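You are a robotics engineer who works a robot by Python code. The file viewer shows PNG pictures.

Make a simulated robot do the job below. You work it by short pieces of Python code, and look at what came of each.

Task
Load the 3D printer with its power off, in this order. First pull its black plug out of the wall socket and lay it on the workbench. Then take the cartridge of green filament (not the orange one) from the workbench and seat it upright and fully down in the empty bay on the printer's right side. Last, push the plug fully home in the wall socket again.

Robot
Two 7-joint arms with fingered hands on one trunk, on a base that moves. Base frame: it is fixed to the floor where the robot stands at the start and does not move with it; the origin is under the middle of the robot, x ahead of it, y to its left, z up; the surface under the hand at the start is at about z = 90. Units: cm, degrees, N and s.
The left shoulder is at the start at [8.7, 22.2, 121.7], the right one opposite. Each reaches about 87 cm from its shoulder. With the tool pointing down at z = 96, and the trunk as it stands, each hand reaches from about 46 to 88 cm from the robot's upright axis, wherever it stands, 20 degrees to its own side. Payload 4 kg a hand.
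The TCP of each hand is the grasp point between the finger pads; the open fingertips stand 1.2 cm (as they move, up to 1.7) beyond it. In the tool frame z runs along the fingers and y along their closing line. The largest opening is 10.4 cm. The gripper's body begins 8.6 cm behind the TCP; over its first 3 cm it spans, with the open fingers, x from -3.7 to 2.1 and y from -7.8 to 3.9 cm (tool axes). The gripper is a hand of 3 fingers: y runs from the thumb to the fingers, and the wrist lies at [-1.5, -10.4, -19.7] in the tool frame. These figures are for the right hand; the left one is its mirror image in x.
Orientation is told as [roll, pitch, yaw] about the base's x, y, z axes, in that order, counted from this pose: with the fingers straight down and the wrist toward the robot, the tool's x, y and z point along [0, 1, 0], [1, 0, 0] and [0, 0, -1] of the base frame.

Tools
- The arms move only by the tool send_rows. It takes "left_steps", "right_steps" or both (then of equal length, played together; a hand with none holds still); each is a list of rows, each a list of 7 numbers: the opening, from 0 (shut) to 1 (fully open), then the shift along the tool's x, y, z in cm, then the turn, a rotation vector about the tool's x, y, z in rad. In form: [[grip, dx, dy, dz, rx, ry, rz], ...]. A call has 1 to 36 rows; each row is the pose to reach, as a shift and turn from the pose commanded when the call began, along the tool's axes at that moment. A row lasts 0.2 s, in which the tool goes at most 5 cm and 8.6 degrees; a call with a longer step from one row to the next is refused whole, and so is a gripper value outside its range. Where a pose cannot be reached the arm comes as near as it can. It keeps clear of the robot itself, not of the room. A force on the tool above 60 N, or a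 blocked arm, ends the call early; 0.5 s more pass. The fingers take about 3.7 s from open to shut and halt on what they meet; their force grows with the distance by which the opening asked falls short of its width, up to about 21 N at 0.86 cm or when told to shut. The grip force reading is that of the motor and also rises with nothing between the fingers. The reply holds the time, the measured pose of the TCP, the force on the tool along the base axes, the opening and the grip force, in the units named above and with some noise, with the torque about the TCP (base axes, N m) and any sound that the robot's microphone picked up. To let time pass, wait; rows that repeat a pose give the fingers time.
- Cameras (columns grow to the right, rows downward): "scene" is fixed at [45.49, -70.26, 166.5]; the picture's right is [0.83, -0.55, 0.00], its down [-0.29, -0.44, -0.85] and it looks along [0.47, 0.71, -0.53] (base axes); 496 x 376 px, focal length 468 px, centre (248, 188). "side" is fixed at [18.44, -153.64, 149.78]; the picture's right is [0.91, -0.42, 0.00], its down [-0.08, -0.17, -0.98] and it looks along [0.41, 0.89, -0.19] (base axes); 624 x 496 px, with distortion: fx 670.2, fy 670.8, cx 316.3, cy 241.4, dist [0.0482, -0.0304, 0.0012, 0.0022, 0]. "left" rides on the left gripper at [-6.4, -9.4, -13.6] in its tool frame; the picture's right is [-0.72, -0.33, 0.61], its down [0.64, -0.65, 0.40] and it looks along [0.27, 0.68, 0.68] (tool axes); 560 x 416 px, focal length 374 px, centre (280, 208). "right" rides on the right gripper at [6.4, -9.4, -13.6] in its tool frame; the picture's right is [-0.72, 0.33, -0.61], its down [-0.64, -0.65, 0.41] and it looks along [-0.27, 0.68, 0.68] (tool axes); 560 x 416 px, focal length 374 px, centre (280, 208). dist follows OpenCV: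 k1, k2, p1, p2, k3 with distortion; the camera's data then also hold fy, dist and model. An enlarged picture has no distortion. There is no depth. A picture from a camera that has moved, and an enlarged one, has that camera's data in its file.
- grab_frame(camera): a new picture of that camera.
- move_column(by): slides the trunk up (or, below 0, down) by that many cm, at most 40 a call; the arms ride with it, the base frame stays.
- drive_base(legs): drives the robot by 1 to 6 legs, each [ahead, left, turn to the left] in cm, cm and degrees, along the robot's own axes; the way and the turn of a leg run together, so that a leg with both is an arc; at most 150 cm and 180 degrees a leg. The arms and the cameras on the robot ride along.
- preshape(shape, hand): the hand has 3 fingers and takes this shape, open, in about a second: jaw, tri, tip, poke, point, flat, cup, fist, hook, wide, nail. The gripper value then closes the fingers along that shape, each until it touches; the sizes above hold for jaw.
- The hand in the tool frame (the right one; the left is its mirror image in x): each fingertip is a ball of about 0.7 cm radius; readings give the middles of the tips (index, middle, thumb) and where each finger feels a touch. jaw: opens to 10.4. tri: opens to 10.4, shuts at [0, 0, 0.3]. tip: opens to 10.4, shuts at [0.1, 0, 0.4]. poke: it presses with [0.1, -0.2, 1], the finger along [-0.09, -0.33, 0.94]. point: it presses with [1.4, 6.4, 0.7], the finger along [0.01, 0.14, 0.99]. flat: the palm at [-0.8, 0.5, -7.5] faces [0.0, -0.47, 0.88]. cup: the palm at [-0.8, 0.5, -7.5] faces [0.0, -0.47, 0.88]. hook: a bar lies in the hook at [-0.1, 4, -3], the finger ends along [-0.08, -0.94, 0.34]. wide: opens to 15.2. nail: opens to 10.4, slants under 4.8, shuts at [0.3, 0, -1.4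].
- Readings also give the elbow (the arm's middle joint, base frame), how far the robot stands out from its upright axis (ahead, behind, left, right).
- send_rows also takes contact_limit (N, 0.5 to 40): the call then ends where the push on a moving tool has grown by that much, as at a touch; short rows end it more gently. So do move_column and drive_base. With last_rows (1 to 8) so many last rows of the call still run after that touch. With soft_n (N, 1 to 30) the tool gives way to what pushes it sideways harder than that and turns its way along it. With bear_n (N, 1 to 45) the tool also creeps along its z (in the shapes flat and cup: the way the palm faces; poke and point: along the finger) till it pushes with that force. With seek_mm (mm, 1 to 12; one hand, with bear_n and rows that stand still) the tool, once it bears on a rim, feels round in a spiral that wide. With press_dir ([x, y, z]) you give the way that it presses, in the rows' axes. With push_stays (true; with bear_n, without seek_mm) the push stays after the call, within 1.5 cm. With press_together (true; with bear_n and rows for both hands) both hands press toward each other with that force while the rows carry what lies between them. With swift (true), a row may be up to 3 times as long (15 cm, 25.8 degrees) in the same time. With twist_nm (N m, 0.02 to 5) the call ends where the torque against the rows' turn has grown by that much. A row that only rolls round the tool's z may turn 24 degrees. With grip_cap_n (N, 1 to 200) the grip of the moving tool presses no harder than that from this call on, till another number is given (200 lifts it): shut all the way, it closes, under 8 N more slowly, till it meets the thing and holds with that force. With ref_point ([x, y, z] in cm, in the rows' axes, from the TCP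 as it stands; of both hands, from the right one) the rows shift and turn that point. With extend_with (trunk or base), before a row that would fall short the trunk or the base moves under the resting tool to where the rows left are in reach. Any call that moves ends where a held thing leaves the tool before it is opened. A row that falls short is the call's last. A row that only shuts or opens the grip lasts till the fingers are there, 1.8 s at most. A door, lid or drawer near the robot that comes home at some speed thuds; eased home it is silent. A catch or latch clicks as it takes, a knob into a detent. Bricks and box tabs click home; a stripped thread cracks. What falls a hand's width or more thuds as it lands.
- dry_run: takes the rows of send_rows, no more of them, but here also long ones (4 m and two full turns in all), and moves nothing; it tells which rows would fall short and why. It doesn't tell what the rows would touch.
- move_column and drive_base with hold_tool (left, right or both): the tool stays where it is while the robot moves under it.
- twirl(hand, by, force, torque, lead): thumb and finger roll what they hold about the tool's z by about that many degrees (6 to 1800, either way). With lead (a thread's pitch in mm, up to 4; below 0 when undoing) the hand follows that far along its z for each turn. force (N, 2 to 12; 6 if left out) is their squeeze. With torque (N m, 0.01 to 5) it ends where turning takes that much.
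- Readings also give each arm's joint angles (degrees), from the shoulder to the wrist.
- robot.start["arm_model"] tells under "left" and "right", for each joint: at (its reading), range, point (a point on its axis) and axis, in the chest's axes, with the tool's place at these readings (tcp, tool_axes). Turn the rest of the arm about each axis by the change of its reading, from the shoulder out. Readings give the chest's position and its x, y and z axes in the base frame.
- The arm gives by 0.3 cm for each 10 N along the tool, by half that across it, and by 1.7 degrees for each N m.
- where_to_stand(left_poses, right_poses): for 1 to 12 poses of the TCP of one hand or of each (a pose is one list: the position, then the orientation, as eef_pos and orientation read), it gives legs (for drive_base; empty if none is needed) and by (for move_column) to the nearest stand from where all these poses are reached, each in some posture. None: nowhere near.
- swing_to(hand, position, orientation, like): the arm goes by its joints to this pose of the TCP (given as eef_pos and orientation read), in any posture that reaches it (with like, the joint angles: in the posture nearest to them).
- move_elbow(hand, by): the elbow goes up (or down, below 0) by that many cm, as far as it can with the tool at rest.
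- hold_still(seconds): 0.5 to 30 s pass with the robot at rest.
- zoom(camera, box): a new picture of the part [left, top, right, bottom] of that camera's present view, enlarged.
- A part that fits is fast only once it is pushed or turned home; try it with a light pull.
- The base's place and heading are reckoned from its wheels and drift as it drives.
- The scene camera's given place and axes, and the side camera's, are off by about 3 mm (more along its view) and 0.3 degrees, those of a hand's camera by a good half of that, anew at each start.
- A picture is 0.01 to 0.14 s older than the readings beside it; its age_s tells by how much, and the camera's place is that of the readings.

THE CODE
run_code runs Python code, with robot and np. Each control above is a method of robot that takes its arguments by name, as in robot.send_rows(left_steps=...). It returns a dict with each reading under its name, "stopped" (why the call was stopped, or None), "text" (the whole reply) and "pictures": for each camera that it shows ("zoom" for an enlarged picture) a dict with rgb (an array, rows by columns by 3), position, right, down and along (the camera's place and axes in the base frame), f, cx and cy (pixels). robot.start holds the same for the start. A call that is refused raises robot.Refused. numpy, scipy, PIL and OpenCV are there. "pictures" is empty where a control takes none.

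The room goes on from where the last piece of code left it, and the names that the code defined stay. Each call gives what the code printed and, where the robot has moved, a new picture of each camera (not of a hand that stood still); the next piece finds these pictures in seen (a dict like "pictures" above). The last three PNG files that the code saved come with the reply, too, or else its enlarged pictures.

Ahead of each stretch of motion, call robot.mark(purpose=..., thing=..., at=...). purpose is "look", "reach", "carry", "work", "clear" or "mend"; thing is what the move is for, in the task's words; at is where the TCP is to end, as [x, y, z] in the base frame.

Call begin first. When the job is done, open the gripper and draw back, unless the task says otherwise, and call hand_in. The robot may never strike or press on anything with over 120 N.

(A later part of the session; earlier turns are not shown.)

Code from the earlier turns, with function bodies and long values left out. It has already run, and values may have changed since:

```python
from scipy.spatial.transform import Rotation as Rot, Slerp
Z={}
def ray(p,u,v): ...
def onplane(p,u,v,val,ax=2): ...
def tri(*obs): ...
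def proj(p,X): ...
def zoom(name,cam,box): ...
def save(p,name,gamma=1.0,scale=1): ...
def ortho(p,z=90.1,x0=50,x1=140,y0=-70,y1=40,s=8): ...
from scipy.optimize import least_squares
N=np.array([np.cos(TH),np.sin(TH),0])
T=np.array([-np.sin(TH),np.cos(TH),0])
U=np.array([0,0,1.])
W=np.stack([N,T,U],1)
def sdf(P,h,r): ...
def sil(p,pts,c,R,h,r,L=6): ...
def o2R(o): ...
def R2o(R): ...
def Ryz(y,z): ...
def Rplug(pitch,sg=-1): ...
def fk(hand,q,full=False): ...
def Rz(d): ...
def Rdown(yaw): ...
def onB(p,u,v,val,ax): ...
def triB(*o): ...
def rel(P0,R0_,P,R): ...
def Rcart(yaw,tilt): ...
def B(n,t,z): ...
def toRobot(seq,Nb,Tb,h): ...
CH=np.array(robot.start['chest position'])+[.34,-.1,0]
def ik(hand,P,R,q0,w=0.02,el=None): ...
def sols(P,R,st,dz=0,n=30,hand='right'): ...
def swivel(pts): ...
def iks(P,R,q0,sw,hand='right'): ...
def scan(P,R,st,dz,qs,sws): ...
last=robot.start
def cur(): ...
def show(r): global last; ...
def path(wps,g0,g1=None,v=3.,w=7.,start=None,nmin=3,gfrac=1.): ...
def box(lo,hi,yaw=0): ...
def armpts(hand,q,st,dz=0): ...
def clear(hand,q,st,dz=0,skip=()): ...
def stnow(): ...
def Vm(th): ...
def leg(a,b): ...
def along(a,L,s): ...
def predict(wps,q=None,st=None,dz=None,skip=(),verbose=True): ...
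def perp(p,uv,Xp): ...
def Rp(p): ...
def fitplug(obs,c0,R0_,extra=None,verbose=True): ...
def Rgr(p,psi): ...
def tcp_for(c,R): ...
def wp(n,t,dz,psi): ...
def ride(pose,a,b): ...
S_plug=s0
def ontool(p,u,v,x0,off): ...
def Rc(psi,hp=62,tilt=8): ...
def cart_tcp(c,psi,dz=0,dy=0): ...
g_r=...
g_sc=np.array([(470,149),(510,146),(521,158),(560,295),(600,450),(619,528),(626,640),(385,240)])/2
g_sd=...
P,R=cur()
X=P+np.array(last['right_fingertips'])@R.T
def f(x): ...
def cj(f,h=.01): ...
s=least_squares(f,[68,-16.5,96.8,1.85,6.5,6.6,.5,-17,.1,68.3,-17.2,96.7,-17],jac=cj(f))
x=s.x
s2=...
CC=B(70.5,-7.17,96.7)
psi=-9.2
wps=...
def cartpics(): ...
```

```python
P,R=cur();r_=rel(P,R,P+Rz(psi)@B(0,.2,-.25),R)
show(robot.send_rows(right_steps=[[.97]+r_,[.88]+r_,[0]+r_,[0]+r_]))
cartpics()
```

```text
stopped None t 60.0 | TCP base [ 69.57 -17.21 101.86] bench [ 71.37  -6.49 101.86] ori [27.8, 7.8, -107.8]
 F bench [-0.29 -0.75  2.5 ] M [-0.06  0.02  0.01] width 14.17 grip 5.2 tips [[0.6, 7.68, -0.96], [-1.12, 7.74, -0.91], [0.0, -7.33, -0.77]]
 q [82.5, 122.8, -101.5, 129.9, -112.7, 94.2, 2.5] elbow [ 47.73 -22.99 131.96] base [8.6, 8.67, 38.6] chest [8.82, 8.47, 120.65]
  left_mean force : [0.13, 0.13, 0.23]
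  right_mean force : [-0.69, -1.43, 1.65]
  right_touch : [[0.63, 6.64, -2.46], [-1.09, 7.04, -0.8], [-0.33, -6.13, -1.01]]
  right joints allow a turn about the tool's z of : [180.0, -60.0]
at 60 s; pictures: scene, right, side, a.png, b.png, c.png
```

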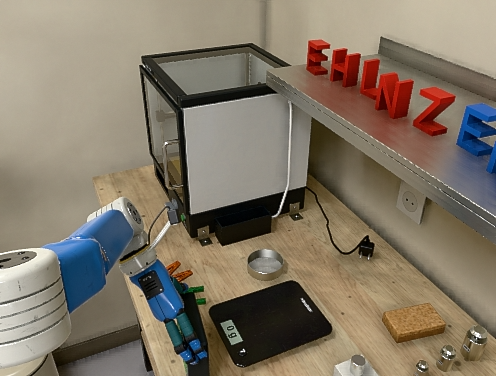

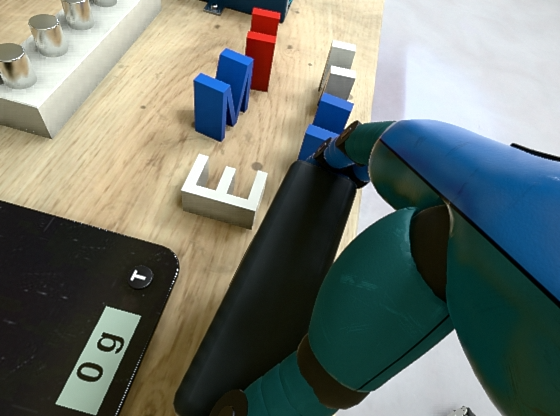

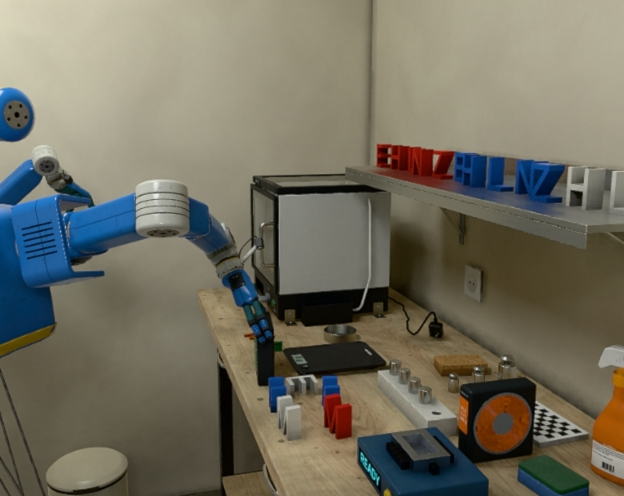

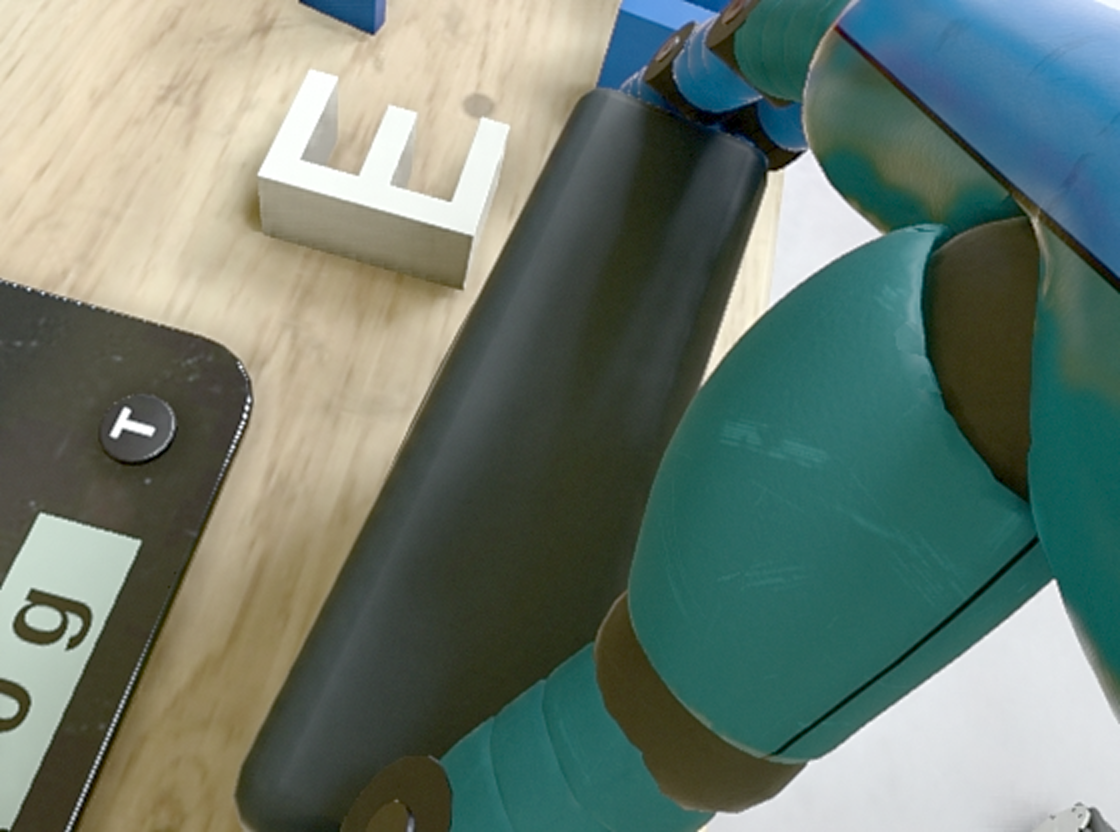

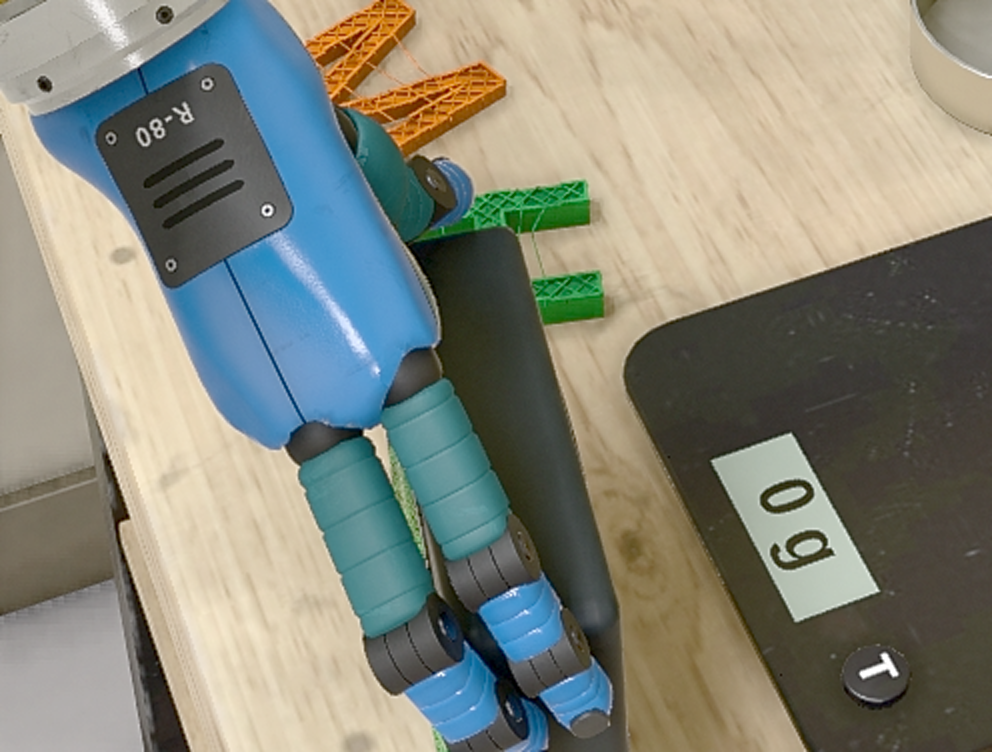

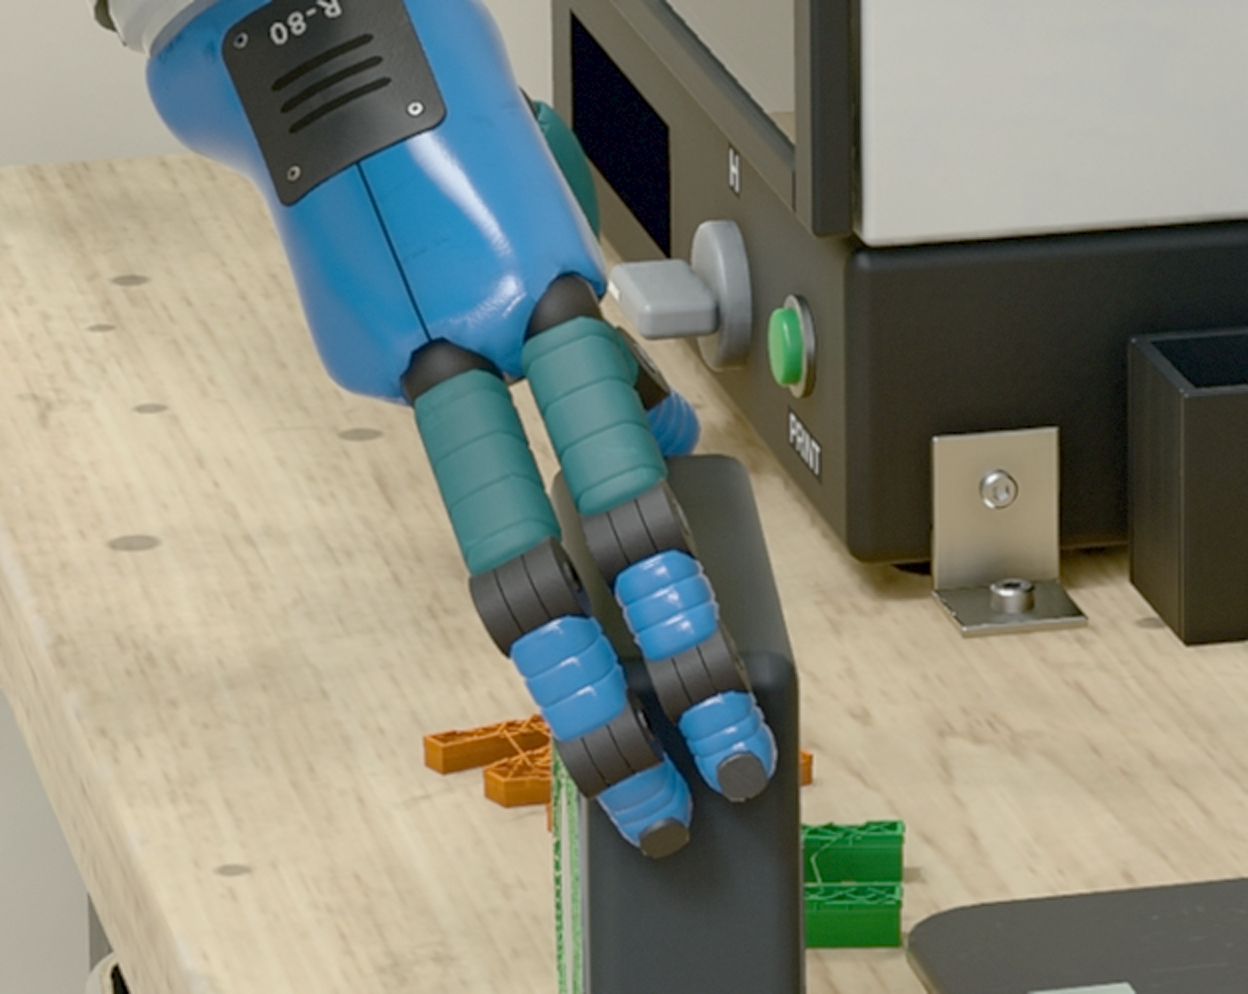

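```python
def Rpin(psi,al,ga,th=0):
    # closing line along the cartridge normal (yaw psi from N), hand tilted al+th toward the thumb side, leaned ga about the closing line
    R_=Rot.from_rotvec(-np.radians(al+th)*T).as_matrix()@Rot.from_rotvec(-np.radians(ga)*N).as_matrix()@Ryz(N,-U)
    return Rz(psi)@R_
print((W.T@Rpin(90,18,30,12))@[-1.5,-10.4,-19.7],(W.T@Rpin(-9,18,30))@[-1.5,-10.4,-19.7])
S_c=stnow()
def wrap(a): return (a+180)%360-180
def scan2(P,R,st,sws=(100,80,60,40),dz=0):
    (p,r),=toRobot([(P,R)],*st);p=p-np.array(robot.start['chest position'])-[0,0,dz];q=np.array([80,100,-90,90,-100,50,-100.])
    for sw in sws:
        for k in range(6):
            q,e=iks(p,r,q,sw)
            if e<.02: break
        a=wrap(q)
        if a[5]<0: a=wrap(a*[1,1,1,1,1,-1,1]+[0,0,0,0,180,0,180])
        print('   sw',sw,a.round(),'flip',wrap(a[[4,6]]+180).round(),round(e,2))
for ga in (0,30,50):
    print('ga',ga,'pick');scan2(B(70.5,-6.7,101.3),Rpin(-9,18,ga),S_c)
    print('  mid');scan2(B(83,8,109),Rpin(40,18,ga,5),S_c)
    print('  bay');scan2(B(95.7,25.3,105.5),Rpin(90,18,ga,12),S_c)
    print('  bay near');scan2(B(95.7,25.3,105.5),Rpin(90,18,ga,12),S_plug)
```

```text
[ -8.55 -17.91  10.22] [-13.87  10.85  13.73]
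ga 0 pick
   sw 100 [ 121.  163. -134.  140. -158.   69. -111.] flip [22. 69.] 0.0
   sw 80 [ 101.  151. -127.  141. -158.   62.  -92.] flip [22. 88.] 0.0
   sw 60 [  74.  142. -110.  142. -160.   55.  -72.] flip [ 20. 108.] 0.0
   sw 40 [  37.  140.  -84.  143. -164.   50.  -50.] flip [ 16. 130.] 0.0
  mid
   sw 100 [ 143.  140. -140.  108. -105.   37. -171.] flip [75.  9.] 0.0
   sw 80 [ 113.  129. -124.  110.  -99.   22. -164.] flip [81. 16.] 0.0
   sw 60 [  60.  125.  -83.  110.  -90.    7. -159.] flip [90. 21.] 0.0
   sw 40 [ 13. 132. -49. 109.  89.   8.  34.] flip [ -91. -146.] 0.0
  bay
   sw 100 [-115.  156.  125.   11.  -30.   71.   89.] flip [150. -91.] 5.45
   sw 80 [-112.  155.  102.   11.   -8.   71.   87.] flip [172. -93.] 5.45
   sw 60 [-104.  160.    1.   11.   90.   76.   81.] flip [-90. -99.] 5.44
   sw 40 [-104.  160.    1.   11.   90.   76.   81.] flip [-90. -99.] 5.44
  bay near
   sw 100 [-176.  138.  175.   99.  -54.   39.  124.] flip [126. -56.] 0.0
   sw 80 [-162.  124.  149.   98.  -23.   30.  103.] flip [157. -77.] 0.0
   sw 60 [-89. 119.  67.  96.  16.  29.  76.] flip [-164. -104.] 0.0
   sw 40 [-49. 130.  15.  98.  49.  37.  54.] flip [-131. -126.] 0.0
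ga 30 pick
   sw 100 [ 143.  148. -158.  136. -172.  106. -116.] flip [ 8. 64.] 0.0
   sw 80 [ 127.  131. -151.  137. -160.  102.  -98.] flip [20. 82.] 0.0
   sw 60 [  69.  120.  -99.  139. -147.   94.  -82.] flip [33. 98.] 0.0
   sw 40 [  -3.  129.  -32.  137. -136.   83.  -68.] flip [ 44. 112.] 0.0
  mid
   sw 100 [ 152.  139. -153.  121. -156.   57. -145.] flip [24. 35.] 0.0
   sw 80 [ 125.  125. -136.  123. -157.   50. -126.] flip [23. 54.] 0.0
   sw 60 [  48.  121.  -68.  124. -158.   44. -106.] flip [22. 74.] 0.0
   sw 40 [   1.  132.  -31.  122. -164.   38.  -82.] flip [16. 98.] 0.0
  bay
   sw 100 [-135.  146.  142.   46.  -37.   37.   81.] flip [143. -99.] 0.0
   sw 80 [-124.  142.  115.   45.   -8.   34.   69.] flip [ 172. -111.] 0.0
   sw 60 [-110.  140.   85.   45.   21.   35.   56.] flip [-159. -124.] 0.0
   sw 40 [-96. 143.  55.  45.  47.  39.  46.] flip [-133. -134.] 0.0
  bay near
   sw 100 [ 168.  141. -176.  121. -129.   20.  175.] flip [51. -5.] 0.0
   sw 80 [ 170.  123.  172.  121. -178.   11. -124.] flip [ 2. 56.] 0.0
   sw 60 [-67. 114.  45. 119. 138.  17. -63.] flip [-42. 117.] 0.0
   sw 40 [-33. 130.   2. 121. 123.  30. -36.] flip [-57. 144.] 0.0
ga 50 pick
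   sw 100 [ 164.  144.  179.  126.  177.  123. -125.] flip [-3. 55.] 0.0
   sw 80 [ 171.  127.  163.  126. -162.  120. -104.] flip [18. 76.] 0.0
   sw 60 [-106.  116.   76.  123. -141.  113.  -88.] flip [39. 92.] 0.0
   sw 40 [ -49.  130.   13.  126. -127.  101.  -76.] flip [ 53. 104.] 0.0
  mid
   sw 100 [ 167.  139. -173.  123. -180.   74. -144.] flip [ 0. 36.] 0.0
   sw 80 [ 163.  122. -179.  123. -175.   73. -126.] flip [ 5. 54.] 0.0
   sw 60 [ 153.  104. -178.  124. -172.   71. -107.] flip [ 8. 73.] 0.0
   sw 40 [ 151.   87.  174.  124. -169.   68.  -89.] flip [11. 91.] 0.0
  bay
   sw 100 [ 23.  74. -21.  77. -72.   8. 106.] flip [108. -74.] 0.0
   sw 80 [ 37.  84. -49.  78.  63.   6. -14.] flip [-117.  166.] 0.0
   sw 60 [ 68.  89. -94.  79.  91.  19. -28.] flip [-89. 152.] 0.0
   sw 40 [  96.   83. -137.   78.  103.   33.  -24.] flip [-77. 156.] 0.0
  bay near
   sw 100 [ 169.  143.  174.  128.  170.   31. -144.] flip [-10.  36.] 0.0
   sw 80 [-178.  126.  154.  128.  153.   37. -113.] flip [-27.  67.] 0.0
   sw 60 [-93. 119.  65. 126. 150.  45. -91.] flip [-30.  89.] 0.0
   sw 40 [-48. 133.  15. 128. 148.  54. -71.] flip [-32. 109.] 0.0
at 60 s; pictures: none, as the robot has not moved
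```

```python
AL,GA,THI=22,30,13
Rk=Rpin(psi,AL,GA);CC=B(70.6,-6.65,96.7)
Rt=W.T@Rpin(0,AL,GA)
for n,v in [('index',[.6,2.65,.4]),('middle',[-1.1,2.65,.38]),('thumb',[0,-2.65,.3])]: print(n,Rt@v)
pre=(CC+[0,0,15],Rk)
for sw in (70,60,50):
    (p,r),=toRobot([pre],*S_c);p=p-np.array(robot.start['chest position'])+[0,0,.7]
    q,e=iks(p,r,np.array([75,122,-100,138,30,-96,95.]),sw);print(sw,q.round(),e)
    predict([(CC+[0,0,4.8],Rk),(CC+B(1,0,8),Rk),(B(82,7,108),Rpin(40,AL,GA,4)),(B(94,20,109),Rpin(88,AL,GA,THI)),(B(96,24,108),Rpin(90,AL,GA,THI)),(B(96,24.6,105.5),Rpin(90,AL,GA,THI)),(B(96,24,107),Rpin(90,AL,GA,THI+12))],q=q,skip=('cart','bay'))
```

```text
index [2.7  0.32 0.39]
middle [ 2.37 -1.14  1.2 ]
thumb [-2.36 -0.15 -1.23]
70 [  77.  130.  -86.  142.   42. -100.   83.] 1.3139110459705451e-07
[ 70.6   -6.65 101.5 ] [ 67. 119. -98. 141.  30. -97. 101.] err 0.0 sw 60 (4.7, 'letters', 'thumb')
[ 71.6   -6.65 104.7 ] [ 70. 123. -95. 140.  33. -97.  95.] err 0.0 sw 63 (5.8, 'letters', 'thumb')
[ 82.   7. 108.] [ 71. 123. -92. 128.  14. -45.  76.] err 0.0 sw 64 (8.1, 'letters', 'thumb')
[ 94.  20. 109.] [ 109.   96. -143.   89.  -91.  -27.  172.] err 6.26 sw 49 (3.3, 'printer', 'finger')
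[ 96.  24. 108.] [  95.   91. -127.   83.  -90.  -25.  172.] err 6.95 sw 50 (-0.5, 'printer', 'finger')
[ 96.   24.6 105.5] [  90.   88. -125.   81.  -90.  -27.  172.] err 6.54 sw 48 (-1.0, 'printer', 'finger')
[ 96.  24. 107.] [  73.   91. -105.   82.  -90.  -34.  172.] err 6.9 sw 54 (-0.5, 'printer', 'finger')
60 [ 52. 132. -65. 142.  47. -94.  89.] 3.0755284714135405e-07
[ 70.6   -6.65 101.5 ] [ 43. 120. -74. 140.  33. -95. 104.] err 0.0 sw 55 (4.7, 'letters', 'thumb')
[ 71.6   -6.65 104.7 ] [ 46. 123. -72. 140.  37. -93.  99.] err 0.0 sw 57 (5.8, 'letters', 'thumb')
[ 82.   7. 108.] [ 47. 123. -70. 127.  13. -44.  84.] err 0.0 sw 57 (8.1, 'letters', 'thumb')
[ 94.  20. 109.] [ 109.   96. -143.   89.  -91.  -27.  172.] err 6.26 sw 49 (3.3, 'printer', 'finger')
[ 96.  24. 108.] [  95.   91. -127.   83.  -90.  -25.  172.] err 6.95 sw 50 (-0.5, 'printer', 'finger')
[ 96.   24.6 105.5] [  90.   88. -125.   81.  -90.  -27.  172.] err 6.54 sw 48 (-1.0, 'printer', 'finger')
[ 96.  24. 107.] [  73.   91. -105.   82.  -90.  -34.  172.] err 6.9 sw 54 (-0.5, 'printer', 'finger')
50 [ 34. 137. -50. 141.  52. -87.  95.] 4.693034162647937e-07
[ 70.6   -6.65 101.5 ] [ 24. 121. -56. 140.  36. -93. 107.] err 0.0 sw 51 (4.7, 'letters', 'thumb')
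[ 71.6   -6.65 104.7 ] [ 27. 126. -54. 139.  41. -90. 103.] err 0.0 sw 51 (5.8, 'letters', 'thumb')
[ 82.   7. 108.] [ 28. 126. -55. 127.  12. -43.  91.] err 0.0 sw 51 (8.1, 'letters', 'thumb')
[ 94.  20. 109.] [ 109.   96. -143.   89.  -91.  -27.  172.] err 6.26 sw 49 (3.3, 'printer', 'finger')
[ 96.  24. 108.] [  95.   91. -127.   83.  -90.  -25.  172.] err 6.95 sw 50 (-0.5, 'printer', 'finger')
[ 96.   24.6 105.5] [  90.   88. -125.   81.  -90.  -27.  172.] err 6.54 sw 48 (-1.0, 'printer', 'finger')
[ 96.  24. 107.] [  73.   91. -105.   82.  -90.  -34.  172.] err 6.9 sw 54 (-0.5, 'printer', 'finger')
at 60 s; pictures: none, as the robot has not moved
```

```python
AL,GA,THI=20,24,14
Rk=Rpin(psi,AL,GA);P,R=cur()
w1=[(P+Rz(psi)@B(0,-.1,1.5),R),(P+B(0,0,5.5),R)]
w2=[(CC+B(1.5,0,12),Rot.from_matrix([R,Rk]).mean().as_matrix()),(CC+B(-.6,0,9.5),Rk),(CC+[0,0,4.7],Rk)]
q=predict(w1+w2+[(CC+B(2,0,11),Rk)],skip=('cart',))
print(robot.dry_run(right_steps=[[1]+rel(P,R,*w) for w in w1+w2+[(CC+B(2,0,11),Rk)]])['text'])
def qfor(pose,qs,sw,st=None):
    (p,r),=toRobot([pose],*(st or stnow()));p=p-np.array(robot.start['chest position'])+[0,0,.7];q=np.array(qs,float)
    for k in range(4):
        q,e=iks(p,r,q,sw)
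        if e<.02: break
    return q,e
def tcp_of(q,st=None):
    st=st or stnow();p,r=fk('right',q);Q=Rz(st[2]-8.7);return Q@(p+CH+[0,0,-.7])+B(st[0],st[1],0),Q@r
corners=np.array([[a,b,c] for a in(-1,1) for b in (-1,1) for c in (-1,1)])*[1.83,6.5,6.65]
cloc=(corners@(Rz(psi)@W).T-[0,0,4.7])@Rk
for sw in (60,50):
    qb,e=qfor((B(93,17,110),Rpin(88,AL,GA,THI)),[80,100,-110,80,-130,-30,-130],sw);print(sw,qb.round(),e)
    for u in np.linspace(0,1,7):
        qq=q+(qb-q)*u;p,r=tcp_of(qq);X=(p+cloc@r.T)@W;print('  ',p@W,'cart lo',X.min(0),'hi',X.max(0),clear('right',qq,S_c,skip=('cart',))[0])
    predict([(B(96,24,108),Rpin(90,AL,GA,THI)),(B(96,24.6,105.5),Rpin(90,AL,GA,THI)),(B(96,24,107),Rpin(90,AL,GA,THI+12))],q=qb,skip=('cart','bay'))
```

```text
[ 71.36  -6.59 103.36] [  84.  125. -100.  130. -111.   96.   -0.] err 0.0 sw 69 (5.2, 'clutter', 'finger')
[ 71.37  -6.49 107.36] [  87.  127.  -95.  129. -108.  102.   -5.] err 0.0 sw 74 (6.8, 'clutter', 'finger')
[ 72.1   -6.65 108.7 ] [  81.  126.  -91.  134. -125.  103.  -49.] err 0.0 sw 71 (9.0, 'clutter', 'finger')
[ 70.    -6.65 106.2 ] [  72.  131.  -93.  144. -143.   90.  -87.] err 0.06 sw 65 (8.4, 'letters', 'thumb')
[ 70.6   -6.65 101.4 ] [  68.  125.  -99.  142. -150.   89.  -79.] err 0.0 sw 60 (4.7, 'letters', 'thumb')
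[ 72.6   -6.65 107.7 ] [  74.  130.  -91.  139. -141.   88.  -92.] err 0.0 sw 66 (6.2, 'letters', 'thumb')
every row is in reach
right fingertips at the last pose, as now bent (base frame): [[77.7, -18.7, 110.9], [77.0, -20.1, 111.5], [64.1, -15.0, 105.8]]
60 [  74.   99.  -98.   69. -158.  -39. -121.] 2.425642096928788e-07
   [ 72.6   -6.65 107.7 ] cart lo [ 69.75 -13.36  96.35] hi [ 75.45   0.06 109.65] (9.9, 'letters', 'thumb')
   [ 79.96  -1.48 106.54] cart lo [77.39 -8.3  94.53] hi [ 82.41   6.37 109.21] (11.2, 'scale', 'thumb')
   [ 85.98   3.58 106.51] cart lo [81.72 -3.39 94.11] hi [ 90.04  12.26 109.66] (10.9, 'scale', 'thumb')
   [ 90.37   8.2  107.21] cart lo [84.74  1.64 94.68] hi [ 95.78  16.87 110.57] (11.3, 'scale', 'thumb')
   [ 92.98  12.13 108.24] cart lo [86.46  6.51 95.87] hi [ 99.33  20.03 111.49] (11.6, 'dish', 'thumb')
   [ 93.8   15.14 109.24] cart lo [87.   10.91 97.26] hi [100.54  21.67 112.1 ] (9.6, 'printer', 'finger')
   [ 93.  17. 110.] cart lo [86.43 14.53 98.54] hi [ 99.65  21.75 112.33] (7.7, 'printer', 'finger')
[ 96.  24. 108.] [  74.   84.  -98.   54. -158.  -42. -119.] err 0.0 sw 59 (0.7, 'printer', 'finger')
[ 96.   24.6 105.5] [  71.   82.  -97.   52. -156.  -41. -122.] err 0.0 sw 58 (0.1, 'printer', 'finger')
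[ 96.  24. 107.] [  62.   82.  -89.   51. -143.  -47. -130.] err 0.0 sw 60 (0.7, 'printer', 'finger')
50 [  98.   96. -131.   68. -144.  -42. -129.] 2.7985368748115827e-07
   [ 72.6   -6.65 107.7 ] cart lo [ 69.75 -13.36  96.35] hi [ 75.45   0.06 109.65] (9.9, 'letters', 'thumb')
   [ 78.86  -1.52 104.32] cart lo [75.53 -8.35 92.14] hi [ 81.37   6.41 107.2 ] (9.5, 'scale', 'thumb')
   [ 84.14   3.46 102.51] cart lo [78.71 -3.51 89.89] hi [ 88.25  12.21 105.99] (7.4, 'scale', 'thumb')
   [ 88.35   7.96 102.28] cart lo [81.42  1.4  89.58] hi [ 93.83  16.61 105.93] (6.9, 'scale', 'thumb')
   [ 91.35  11.77 103.56] cart lo [83.67  6.15 90.83] hi [ 97.8   19.6  107.23] (7.6, 'dish', 'thumb')
   [ 92.95  14.82 106.21] cart lo [85.4  10.58 93.88] hi [ 99.8   21.27 109.43] (9.5, 'dish', 'thumb')
   [ 93.  17. 110.] cart lo [86.43 14.53 98.54] hi [ 99.65  21.75 112.33] (7.7, 'printer', 'finger')
[ 96.  24. 108.] [  89.   81. -127.   53. -136.  -46. -128.] err 0.0 sw 42 (0.7, 'printer', 'finger')
[ 96.   24.6 105.5] [  85.   79. -126.   52. -134.  -46. -131.] err 0.0 sw 41 (0.1, 'printer', 'finger')
[ 96.  24. 107.] [  78.   80. -119.   51. -123.  -53. -137.] err 0.0 sw 43 (0.7, 'printer', 'finger')
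at 60 s; pictures: scene, side
```

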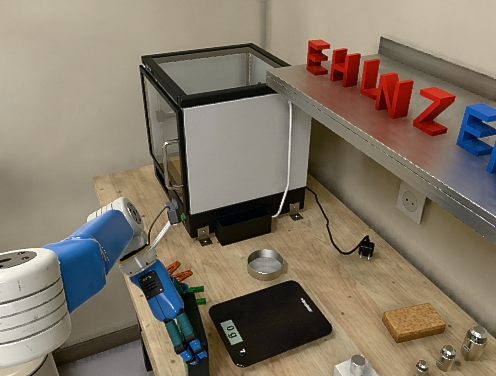

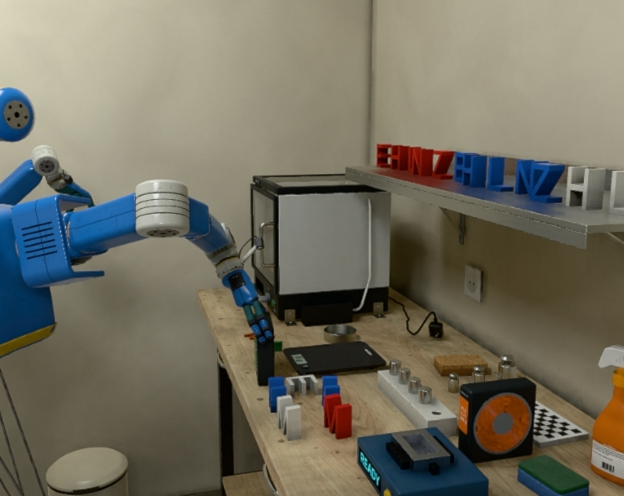

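```python
AL,GA,THI=20,22,14
Rk=Rpin(psi,AL,GA);P,R=cur()
robot.mark(purpose='mend',thing='cartridge of green filament',at=[float(a) for a in CC+[0,0,4.7]])
show(robot.send_rows(right_steps=[[1,0,0,0,0,0,0]]))
if last['right_width']>14.7:
    ws=[(P+Rz(psi)@B(0,-.15,1.5),R),(P+B(0,0,4.8),R),(CC+B(1.8,0,12.5),Rot.from_matrix([R,Rk]).mean().as_matrix()),(CC+B(.7,0,10.3),Rk)]
    rows=path(ws,1,v=1.4,w=6.5);n=len(rows)
    for i,r_ in enumerate(rows): r_[0]=float(np.interp(i,[0,5,n-2],[1,1,.47]))
    show(robot.send_rows(right_steps=rows))
cartpics()
```

```text
stopped None t 60.9 | TCP base [ 69.61 -17.12 101.83] bench [ 71.4   -6.39 101.83] ori [27.8, 7.9, -107.8]
 F bench [-0.38 -0.16  0.6 ] M [0.03 0.01 0.02] width 15.09 grip 0.1 tips [[0.7, 8.32, -1.33], [-1.03, 8.26, -1.31], [-0.04, -8.29, -1.45]]
 q [82.5, 122.8, -101.6, 129.9, -112.7, 94.0, 2.6] elbow [ 47.73 -22.99 131.96] base [8.6, 8.67, 38.6] chest [8.86, 8.5, 120.65]
  left_mean force : [-0.36, -0.02, 0.08]
  right_mean force : [-0.47, -0.82, 0.84]
  right joints allow a turn about the tool's z of : [180.0, -60.0]
stopped None t 65.8 | TCP base [ 69.35 -17.37 106.99] bench [ 71.18  -6.68 106.99] ori [-21.8, -19.9, -17.9]
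 F bench [ 0.6  -0.62  0.1 ] M [0.01 0.   0.02] width 7.29 grip 0.2 tips [[0.63, 4.25, 0.44], [-1.11, 4.19, 0.4], [-0.04, -4.42, 0.22]]
 q [73.2, 132.0, -91.7, 142.4, -142.3, 86.5, -88.4] elbow [ 43.35 -24.77 133.65] base [8.6, 8.67, 38.6] chest [8.83, 8.68, 120.49]
  right joints allow a turn about the tool's z of : [40.0, -60.0]
at 66 s; pictures: scene, right, side, a.png, b.png, c.png
```

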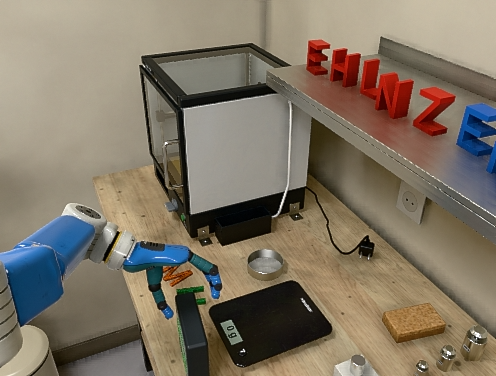

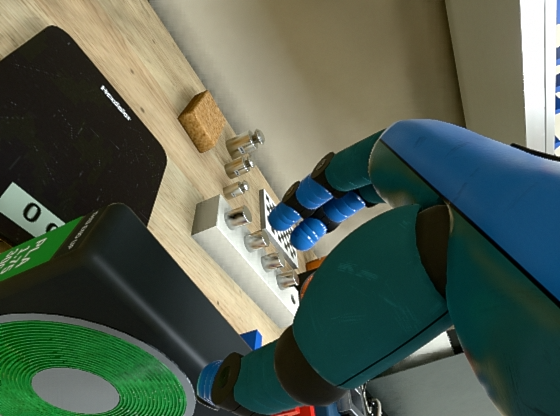

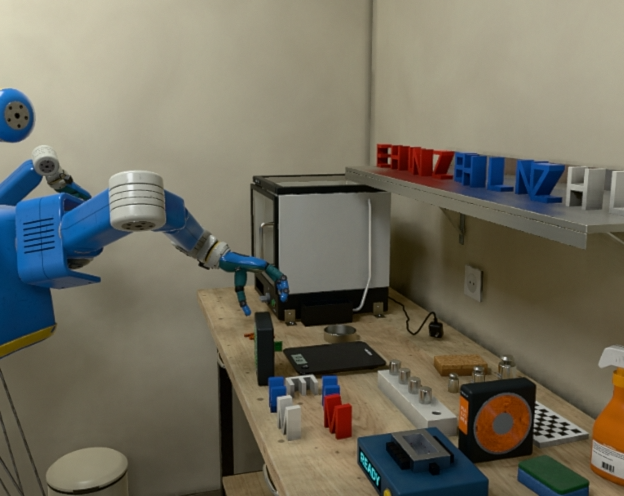

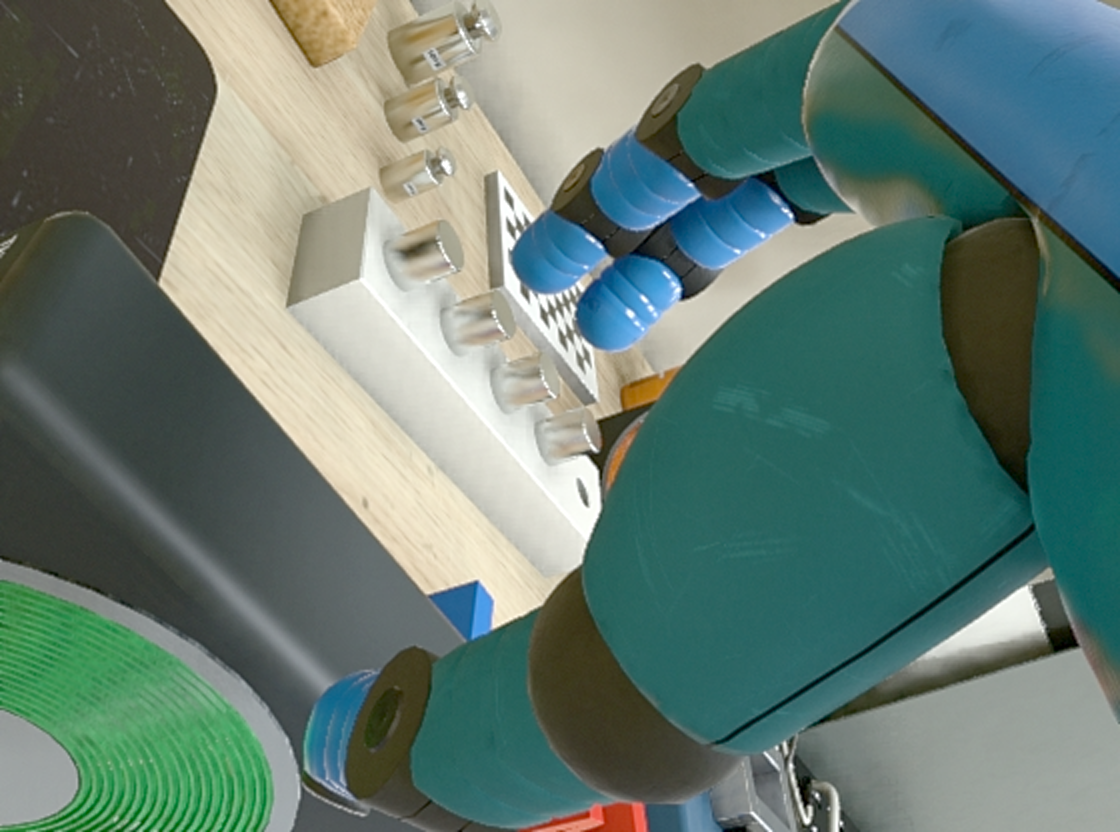

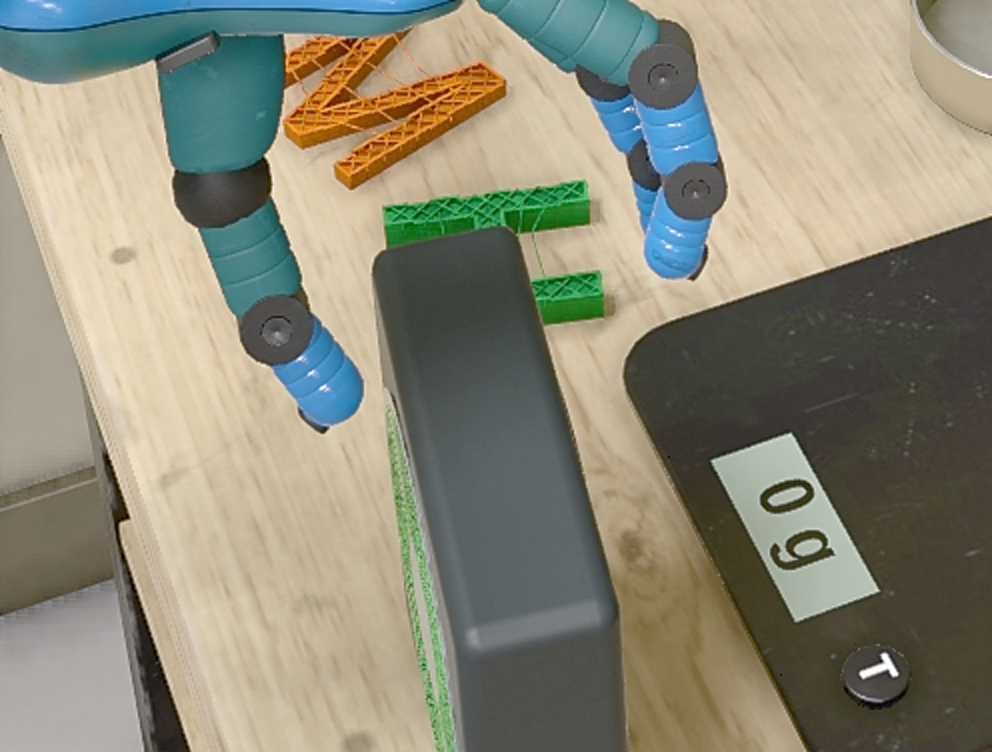

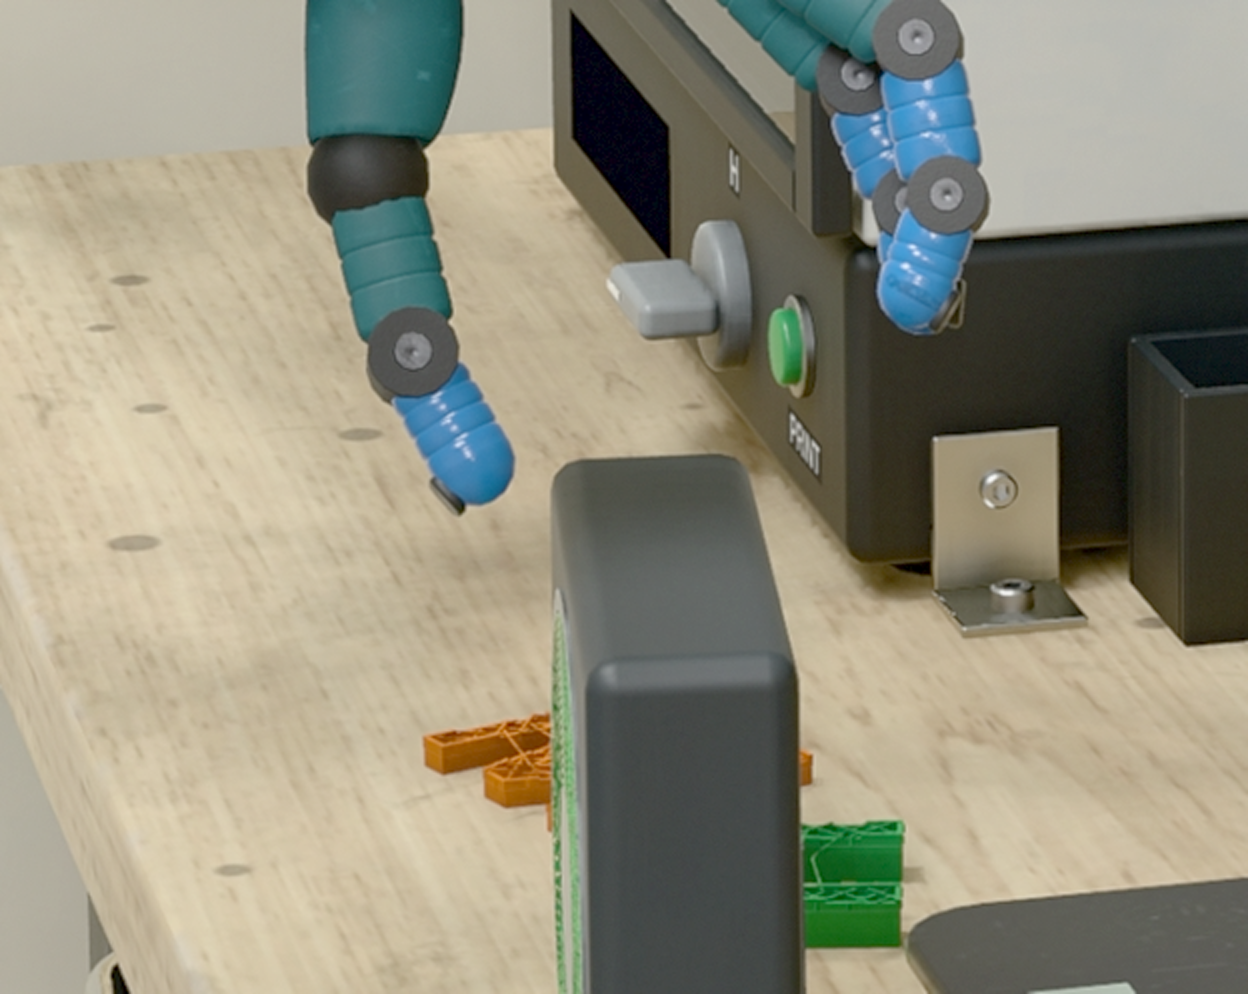

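```python
Pk=CC+B(-.1,0.05,4.7)
robot.mark(purpose='reach',thing='cartridge of green filament',at=[float(a) for a in Pk])
show(robot.send_rows(right_steps=path([(Pk+B(.15,0,3),Rk),(Pk,Rk)],.47,.34,v=1.2)))
if last['stopped'] is None and np.linalg.norm(cur()[0]-Pk)<.5:
    show(robot.send_rows(right_steps=[[0,0,0,0,0,0,0]]*2))
cartpics();Z['k_r']=robot.grab_frame(camera='right')['pictures']['right'];save(Z['k_r'],'a.png',.6,2);pose_k=cur()
```

```text
stopped None t 67.8 | TCP base [ 68.69 -17.19 101.43] bench [ 70.5   -6.6  101.43] ori [-22.3, -20.2, -17.8]
 F bench [-0.22  0.78  0.3 ] M [-0.01 -0.   -0.03] width 5.16 grip 0.0 tips [[0.57, 3.3, 0.42], [-1.1, 3.26, 0.32], [-0.02, -3.35, 0.26]]
 q [66.5, 125.5, -97.7, 142.3, -151.1, 86.8, -77.1] elbow [ 46.62 -23.44 133.53] base [8.6, 8.67, 38.6] chest [8.84, 8.69, 120.49]
  right joints allow a turn about the tool's z of : [290.0, -70.0]
stopped None t 69.2 | TCP base [ 68.71 -17.14 101.32] bench [ 70.51  -6.55 101.32] ori [-22.3, -20.1, -17.8]
 F bench [-0.59  0.52  0.7 ] M [-0.    0.14 -0.01] width 3.42 grip 20.7 tips [[0.63, 2.31, 0.41], [-1.1, 2.57, 0.32], [-0.02, -2.6, 0.3]]
 q [66.6, 125.5, -97.6, 142.3, -150.7, 86.7, -77.4] elbow [ 46.34 -23.55 133.48] base [8.6, 8.67, 38.6] chest [8.83, 8.7, 120.49]
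  left_mean force : [-0.09, -0.06, 0.15]
  right_mean force : [0.15, 0.06, 0.03]
  right_touch : [[0.52, 1.91, 0.21], [-1.2, 2.06, 0.29], [-0.03, -2.1, 0.4]]
  right joints allow a turn about the tool's z of : [290.0, -70.0]
at 69 s; pictures: scene, right, side, b.png, c.png, a.png
```

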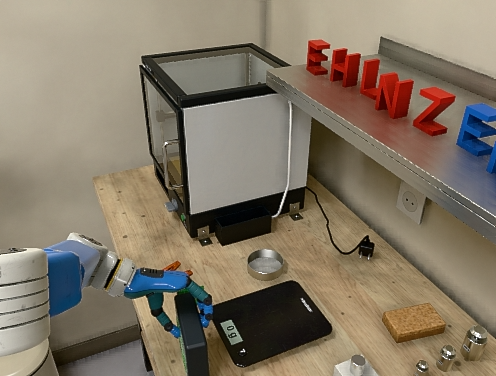

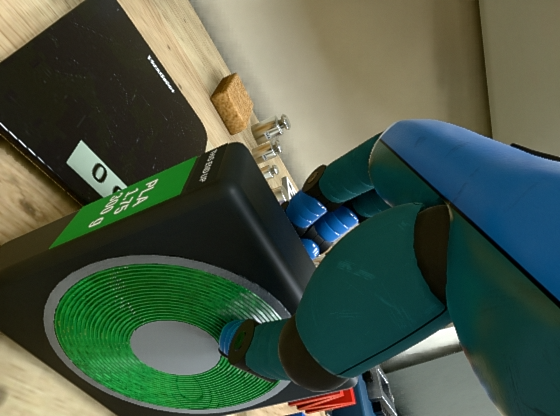

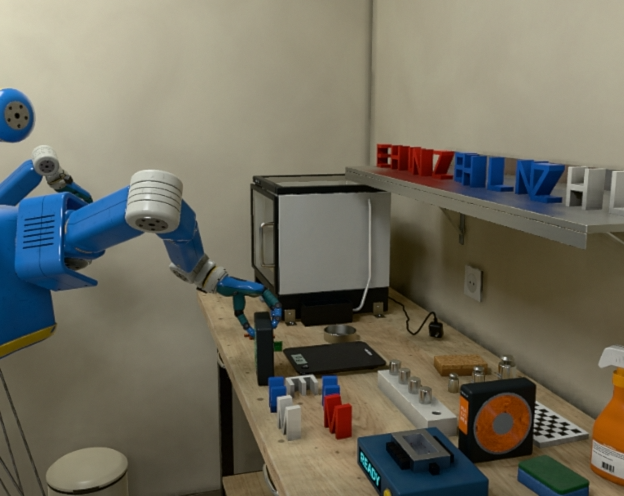

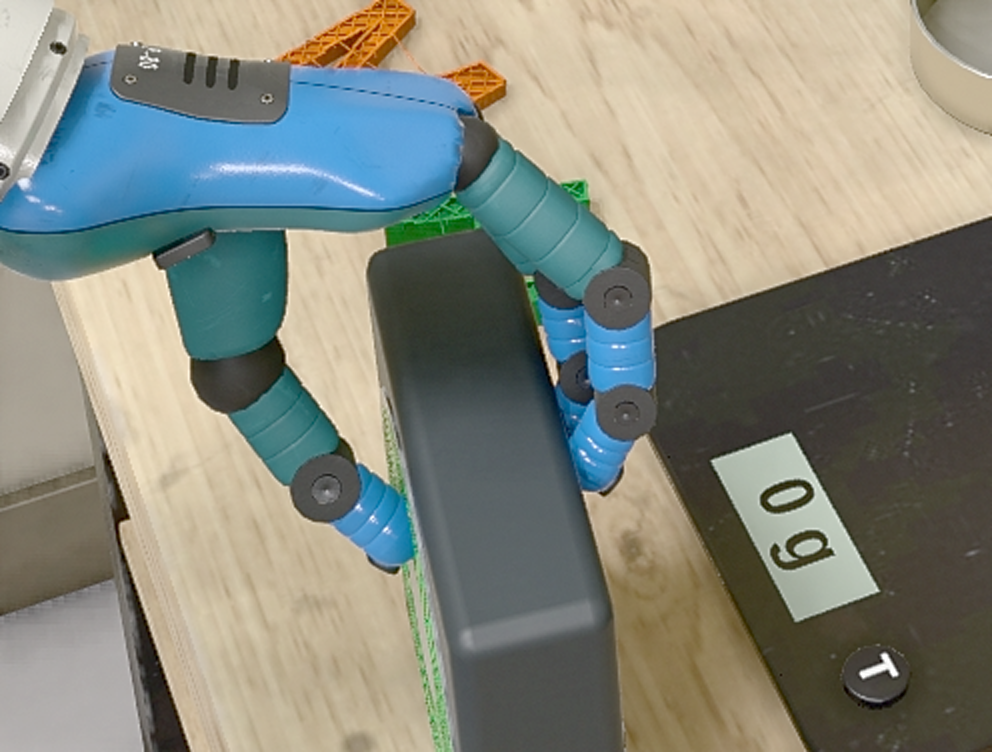

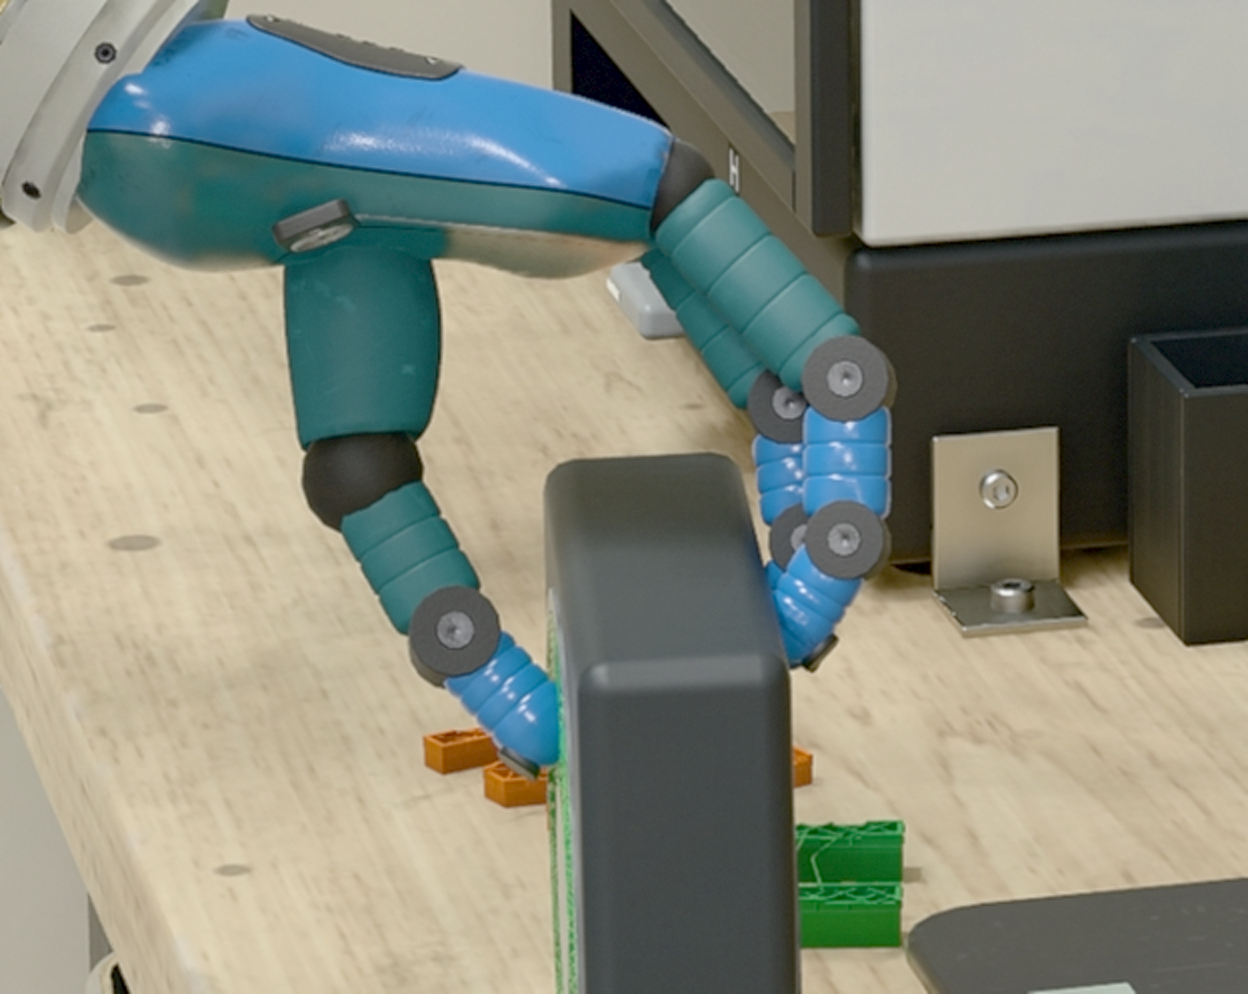

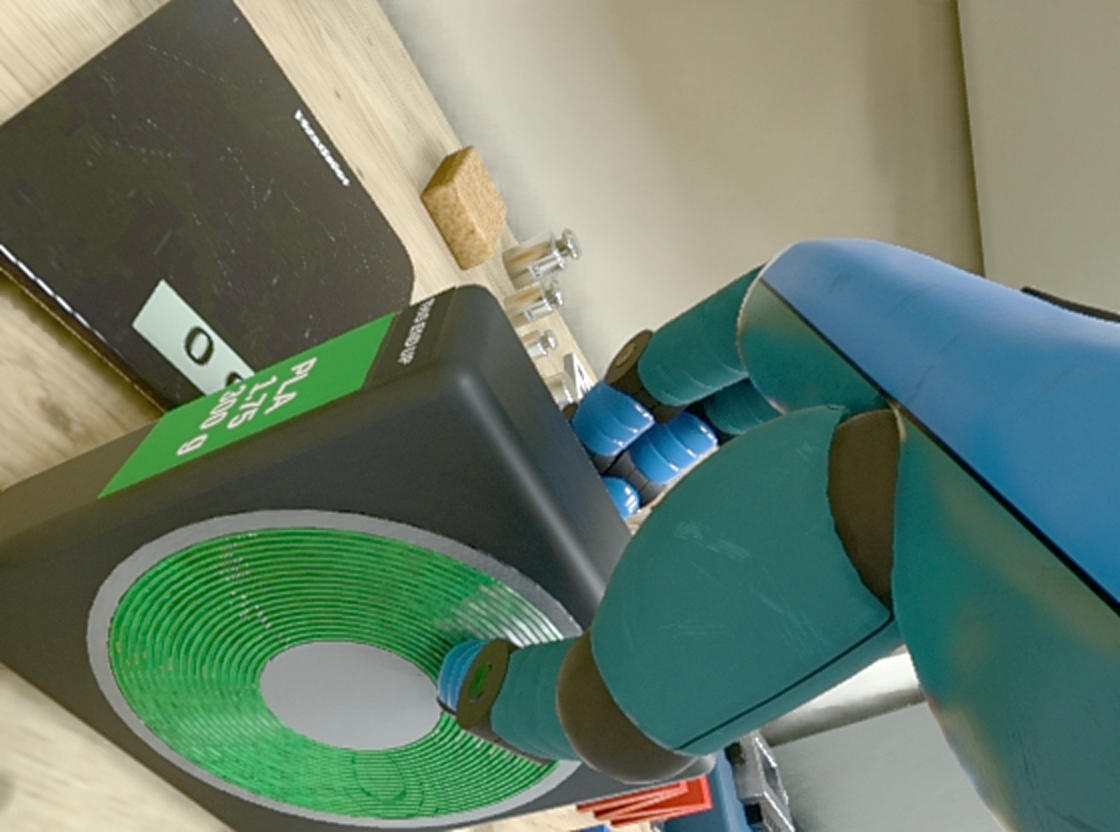

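```python
P,R=cur()
robot.mark(purpose='carry',thing='cartridge of green filament',at=[float(a) for a in B(96,24.6,105.5)])
show(robot.send_rows(right_steps=path([(P+B(0,0,2.5),R)],0,v=.9)))
cartpics();Z['k_r2']=robot.grab_frame(camera='right')['pictures']['right'];save(Z['k_r2'],'a.png',.6,2)
```

```text
stopped None t 70.7 | TCP base [ 68.82 -17.19 103.88] bench [ 70.63  -6.58 103.88] ori [-22.3, -20.0, -17.8]
 F bench [ 0.29 -0.56 -4.1 ] M [ 0.04  0.01 -0.03] width 3.24 grip 21.2 tips [[0.63, 2.31, 0.41], [-1.2, 2.44, 0.4], [0.16, -2.59, 0.31]]
 q [70.6, 128.6, -96.3, 143.2, -147.7, 87.3, -82.1] elbow [ 45.   -24.35 133.69] base [8.6, 8.67, 38.6] chest [9.06, 8.43, 120.53]
  right_touch : [[0.45, 1.89, 0.15], [-1.22, 2.06, 0.3], [0.21, -2.06, 0.53]]
  right joints allow a turn about the tool's z of : [40.0, -60.0]
at 71 s; pictures: scene, right, side, b.png, c.png, a.png
```

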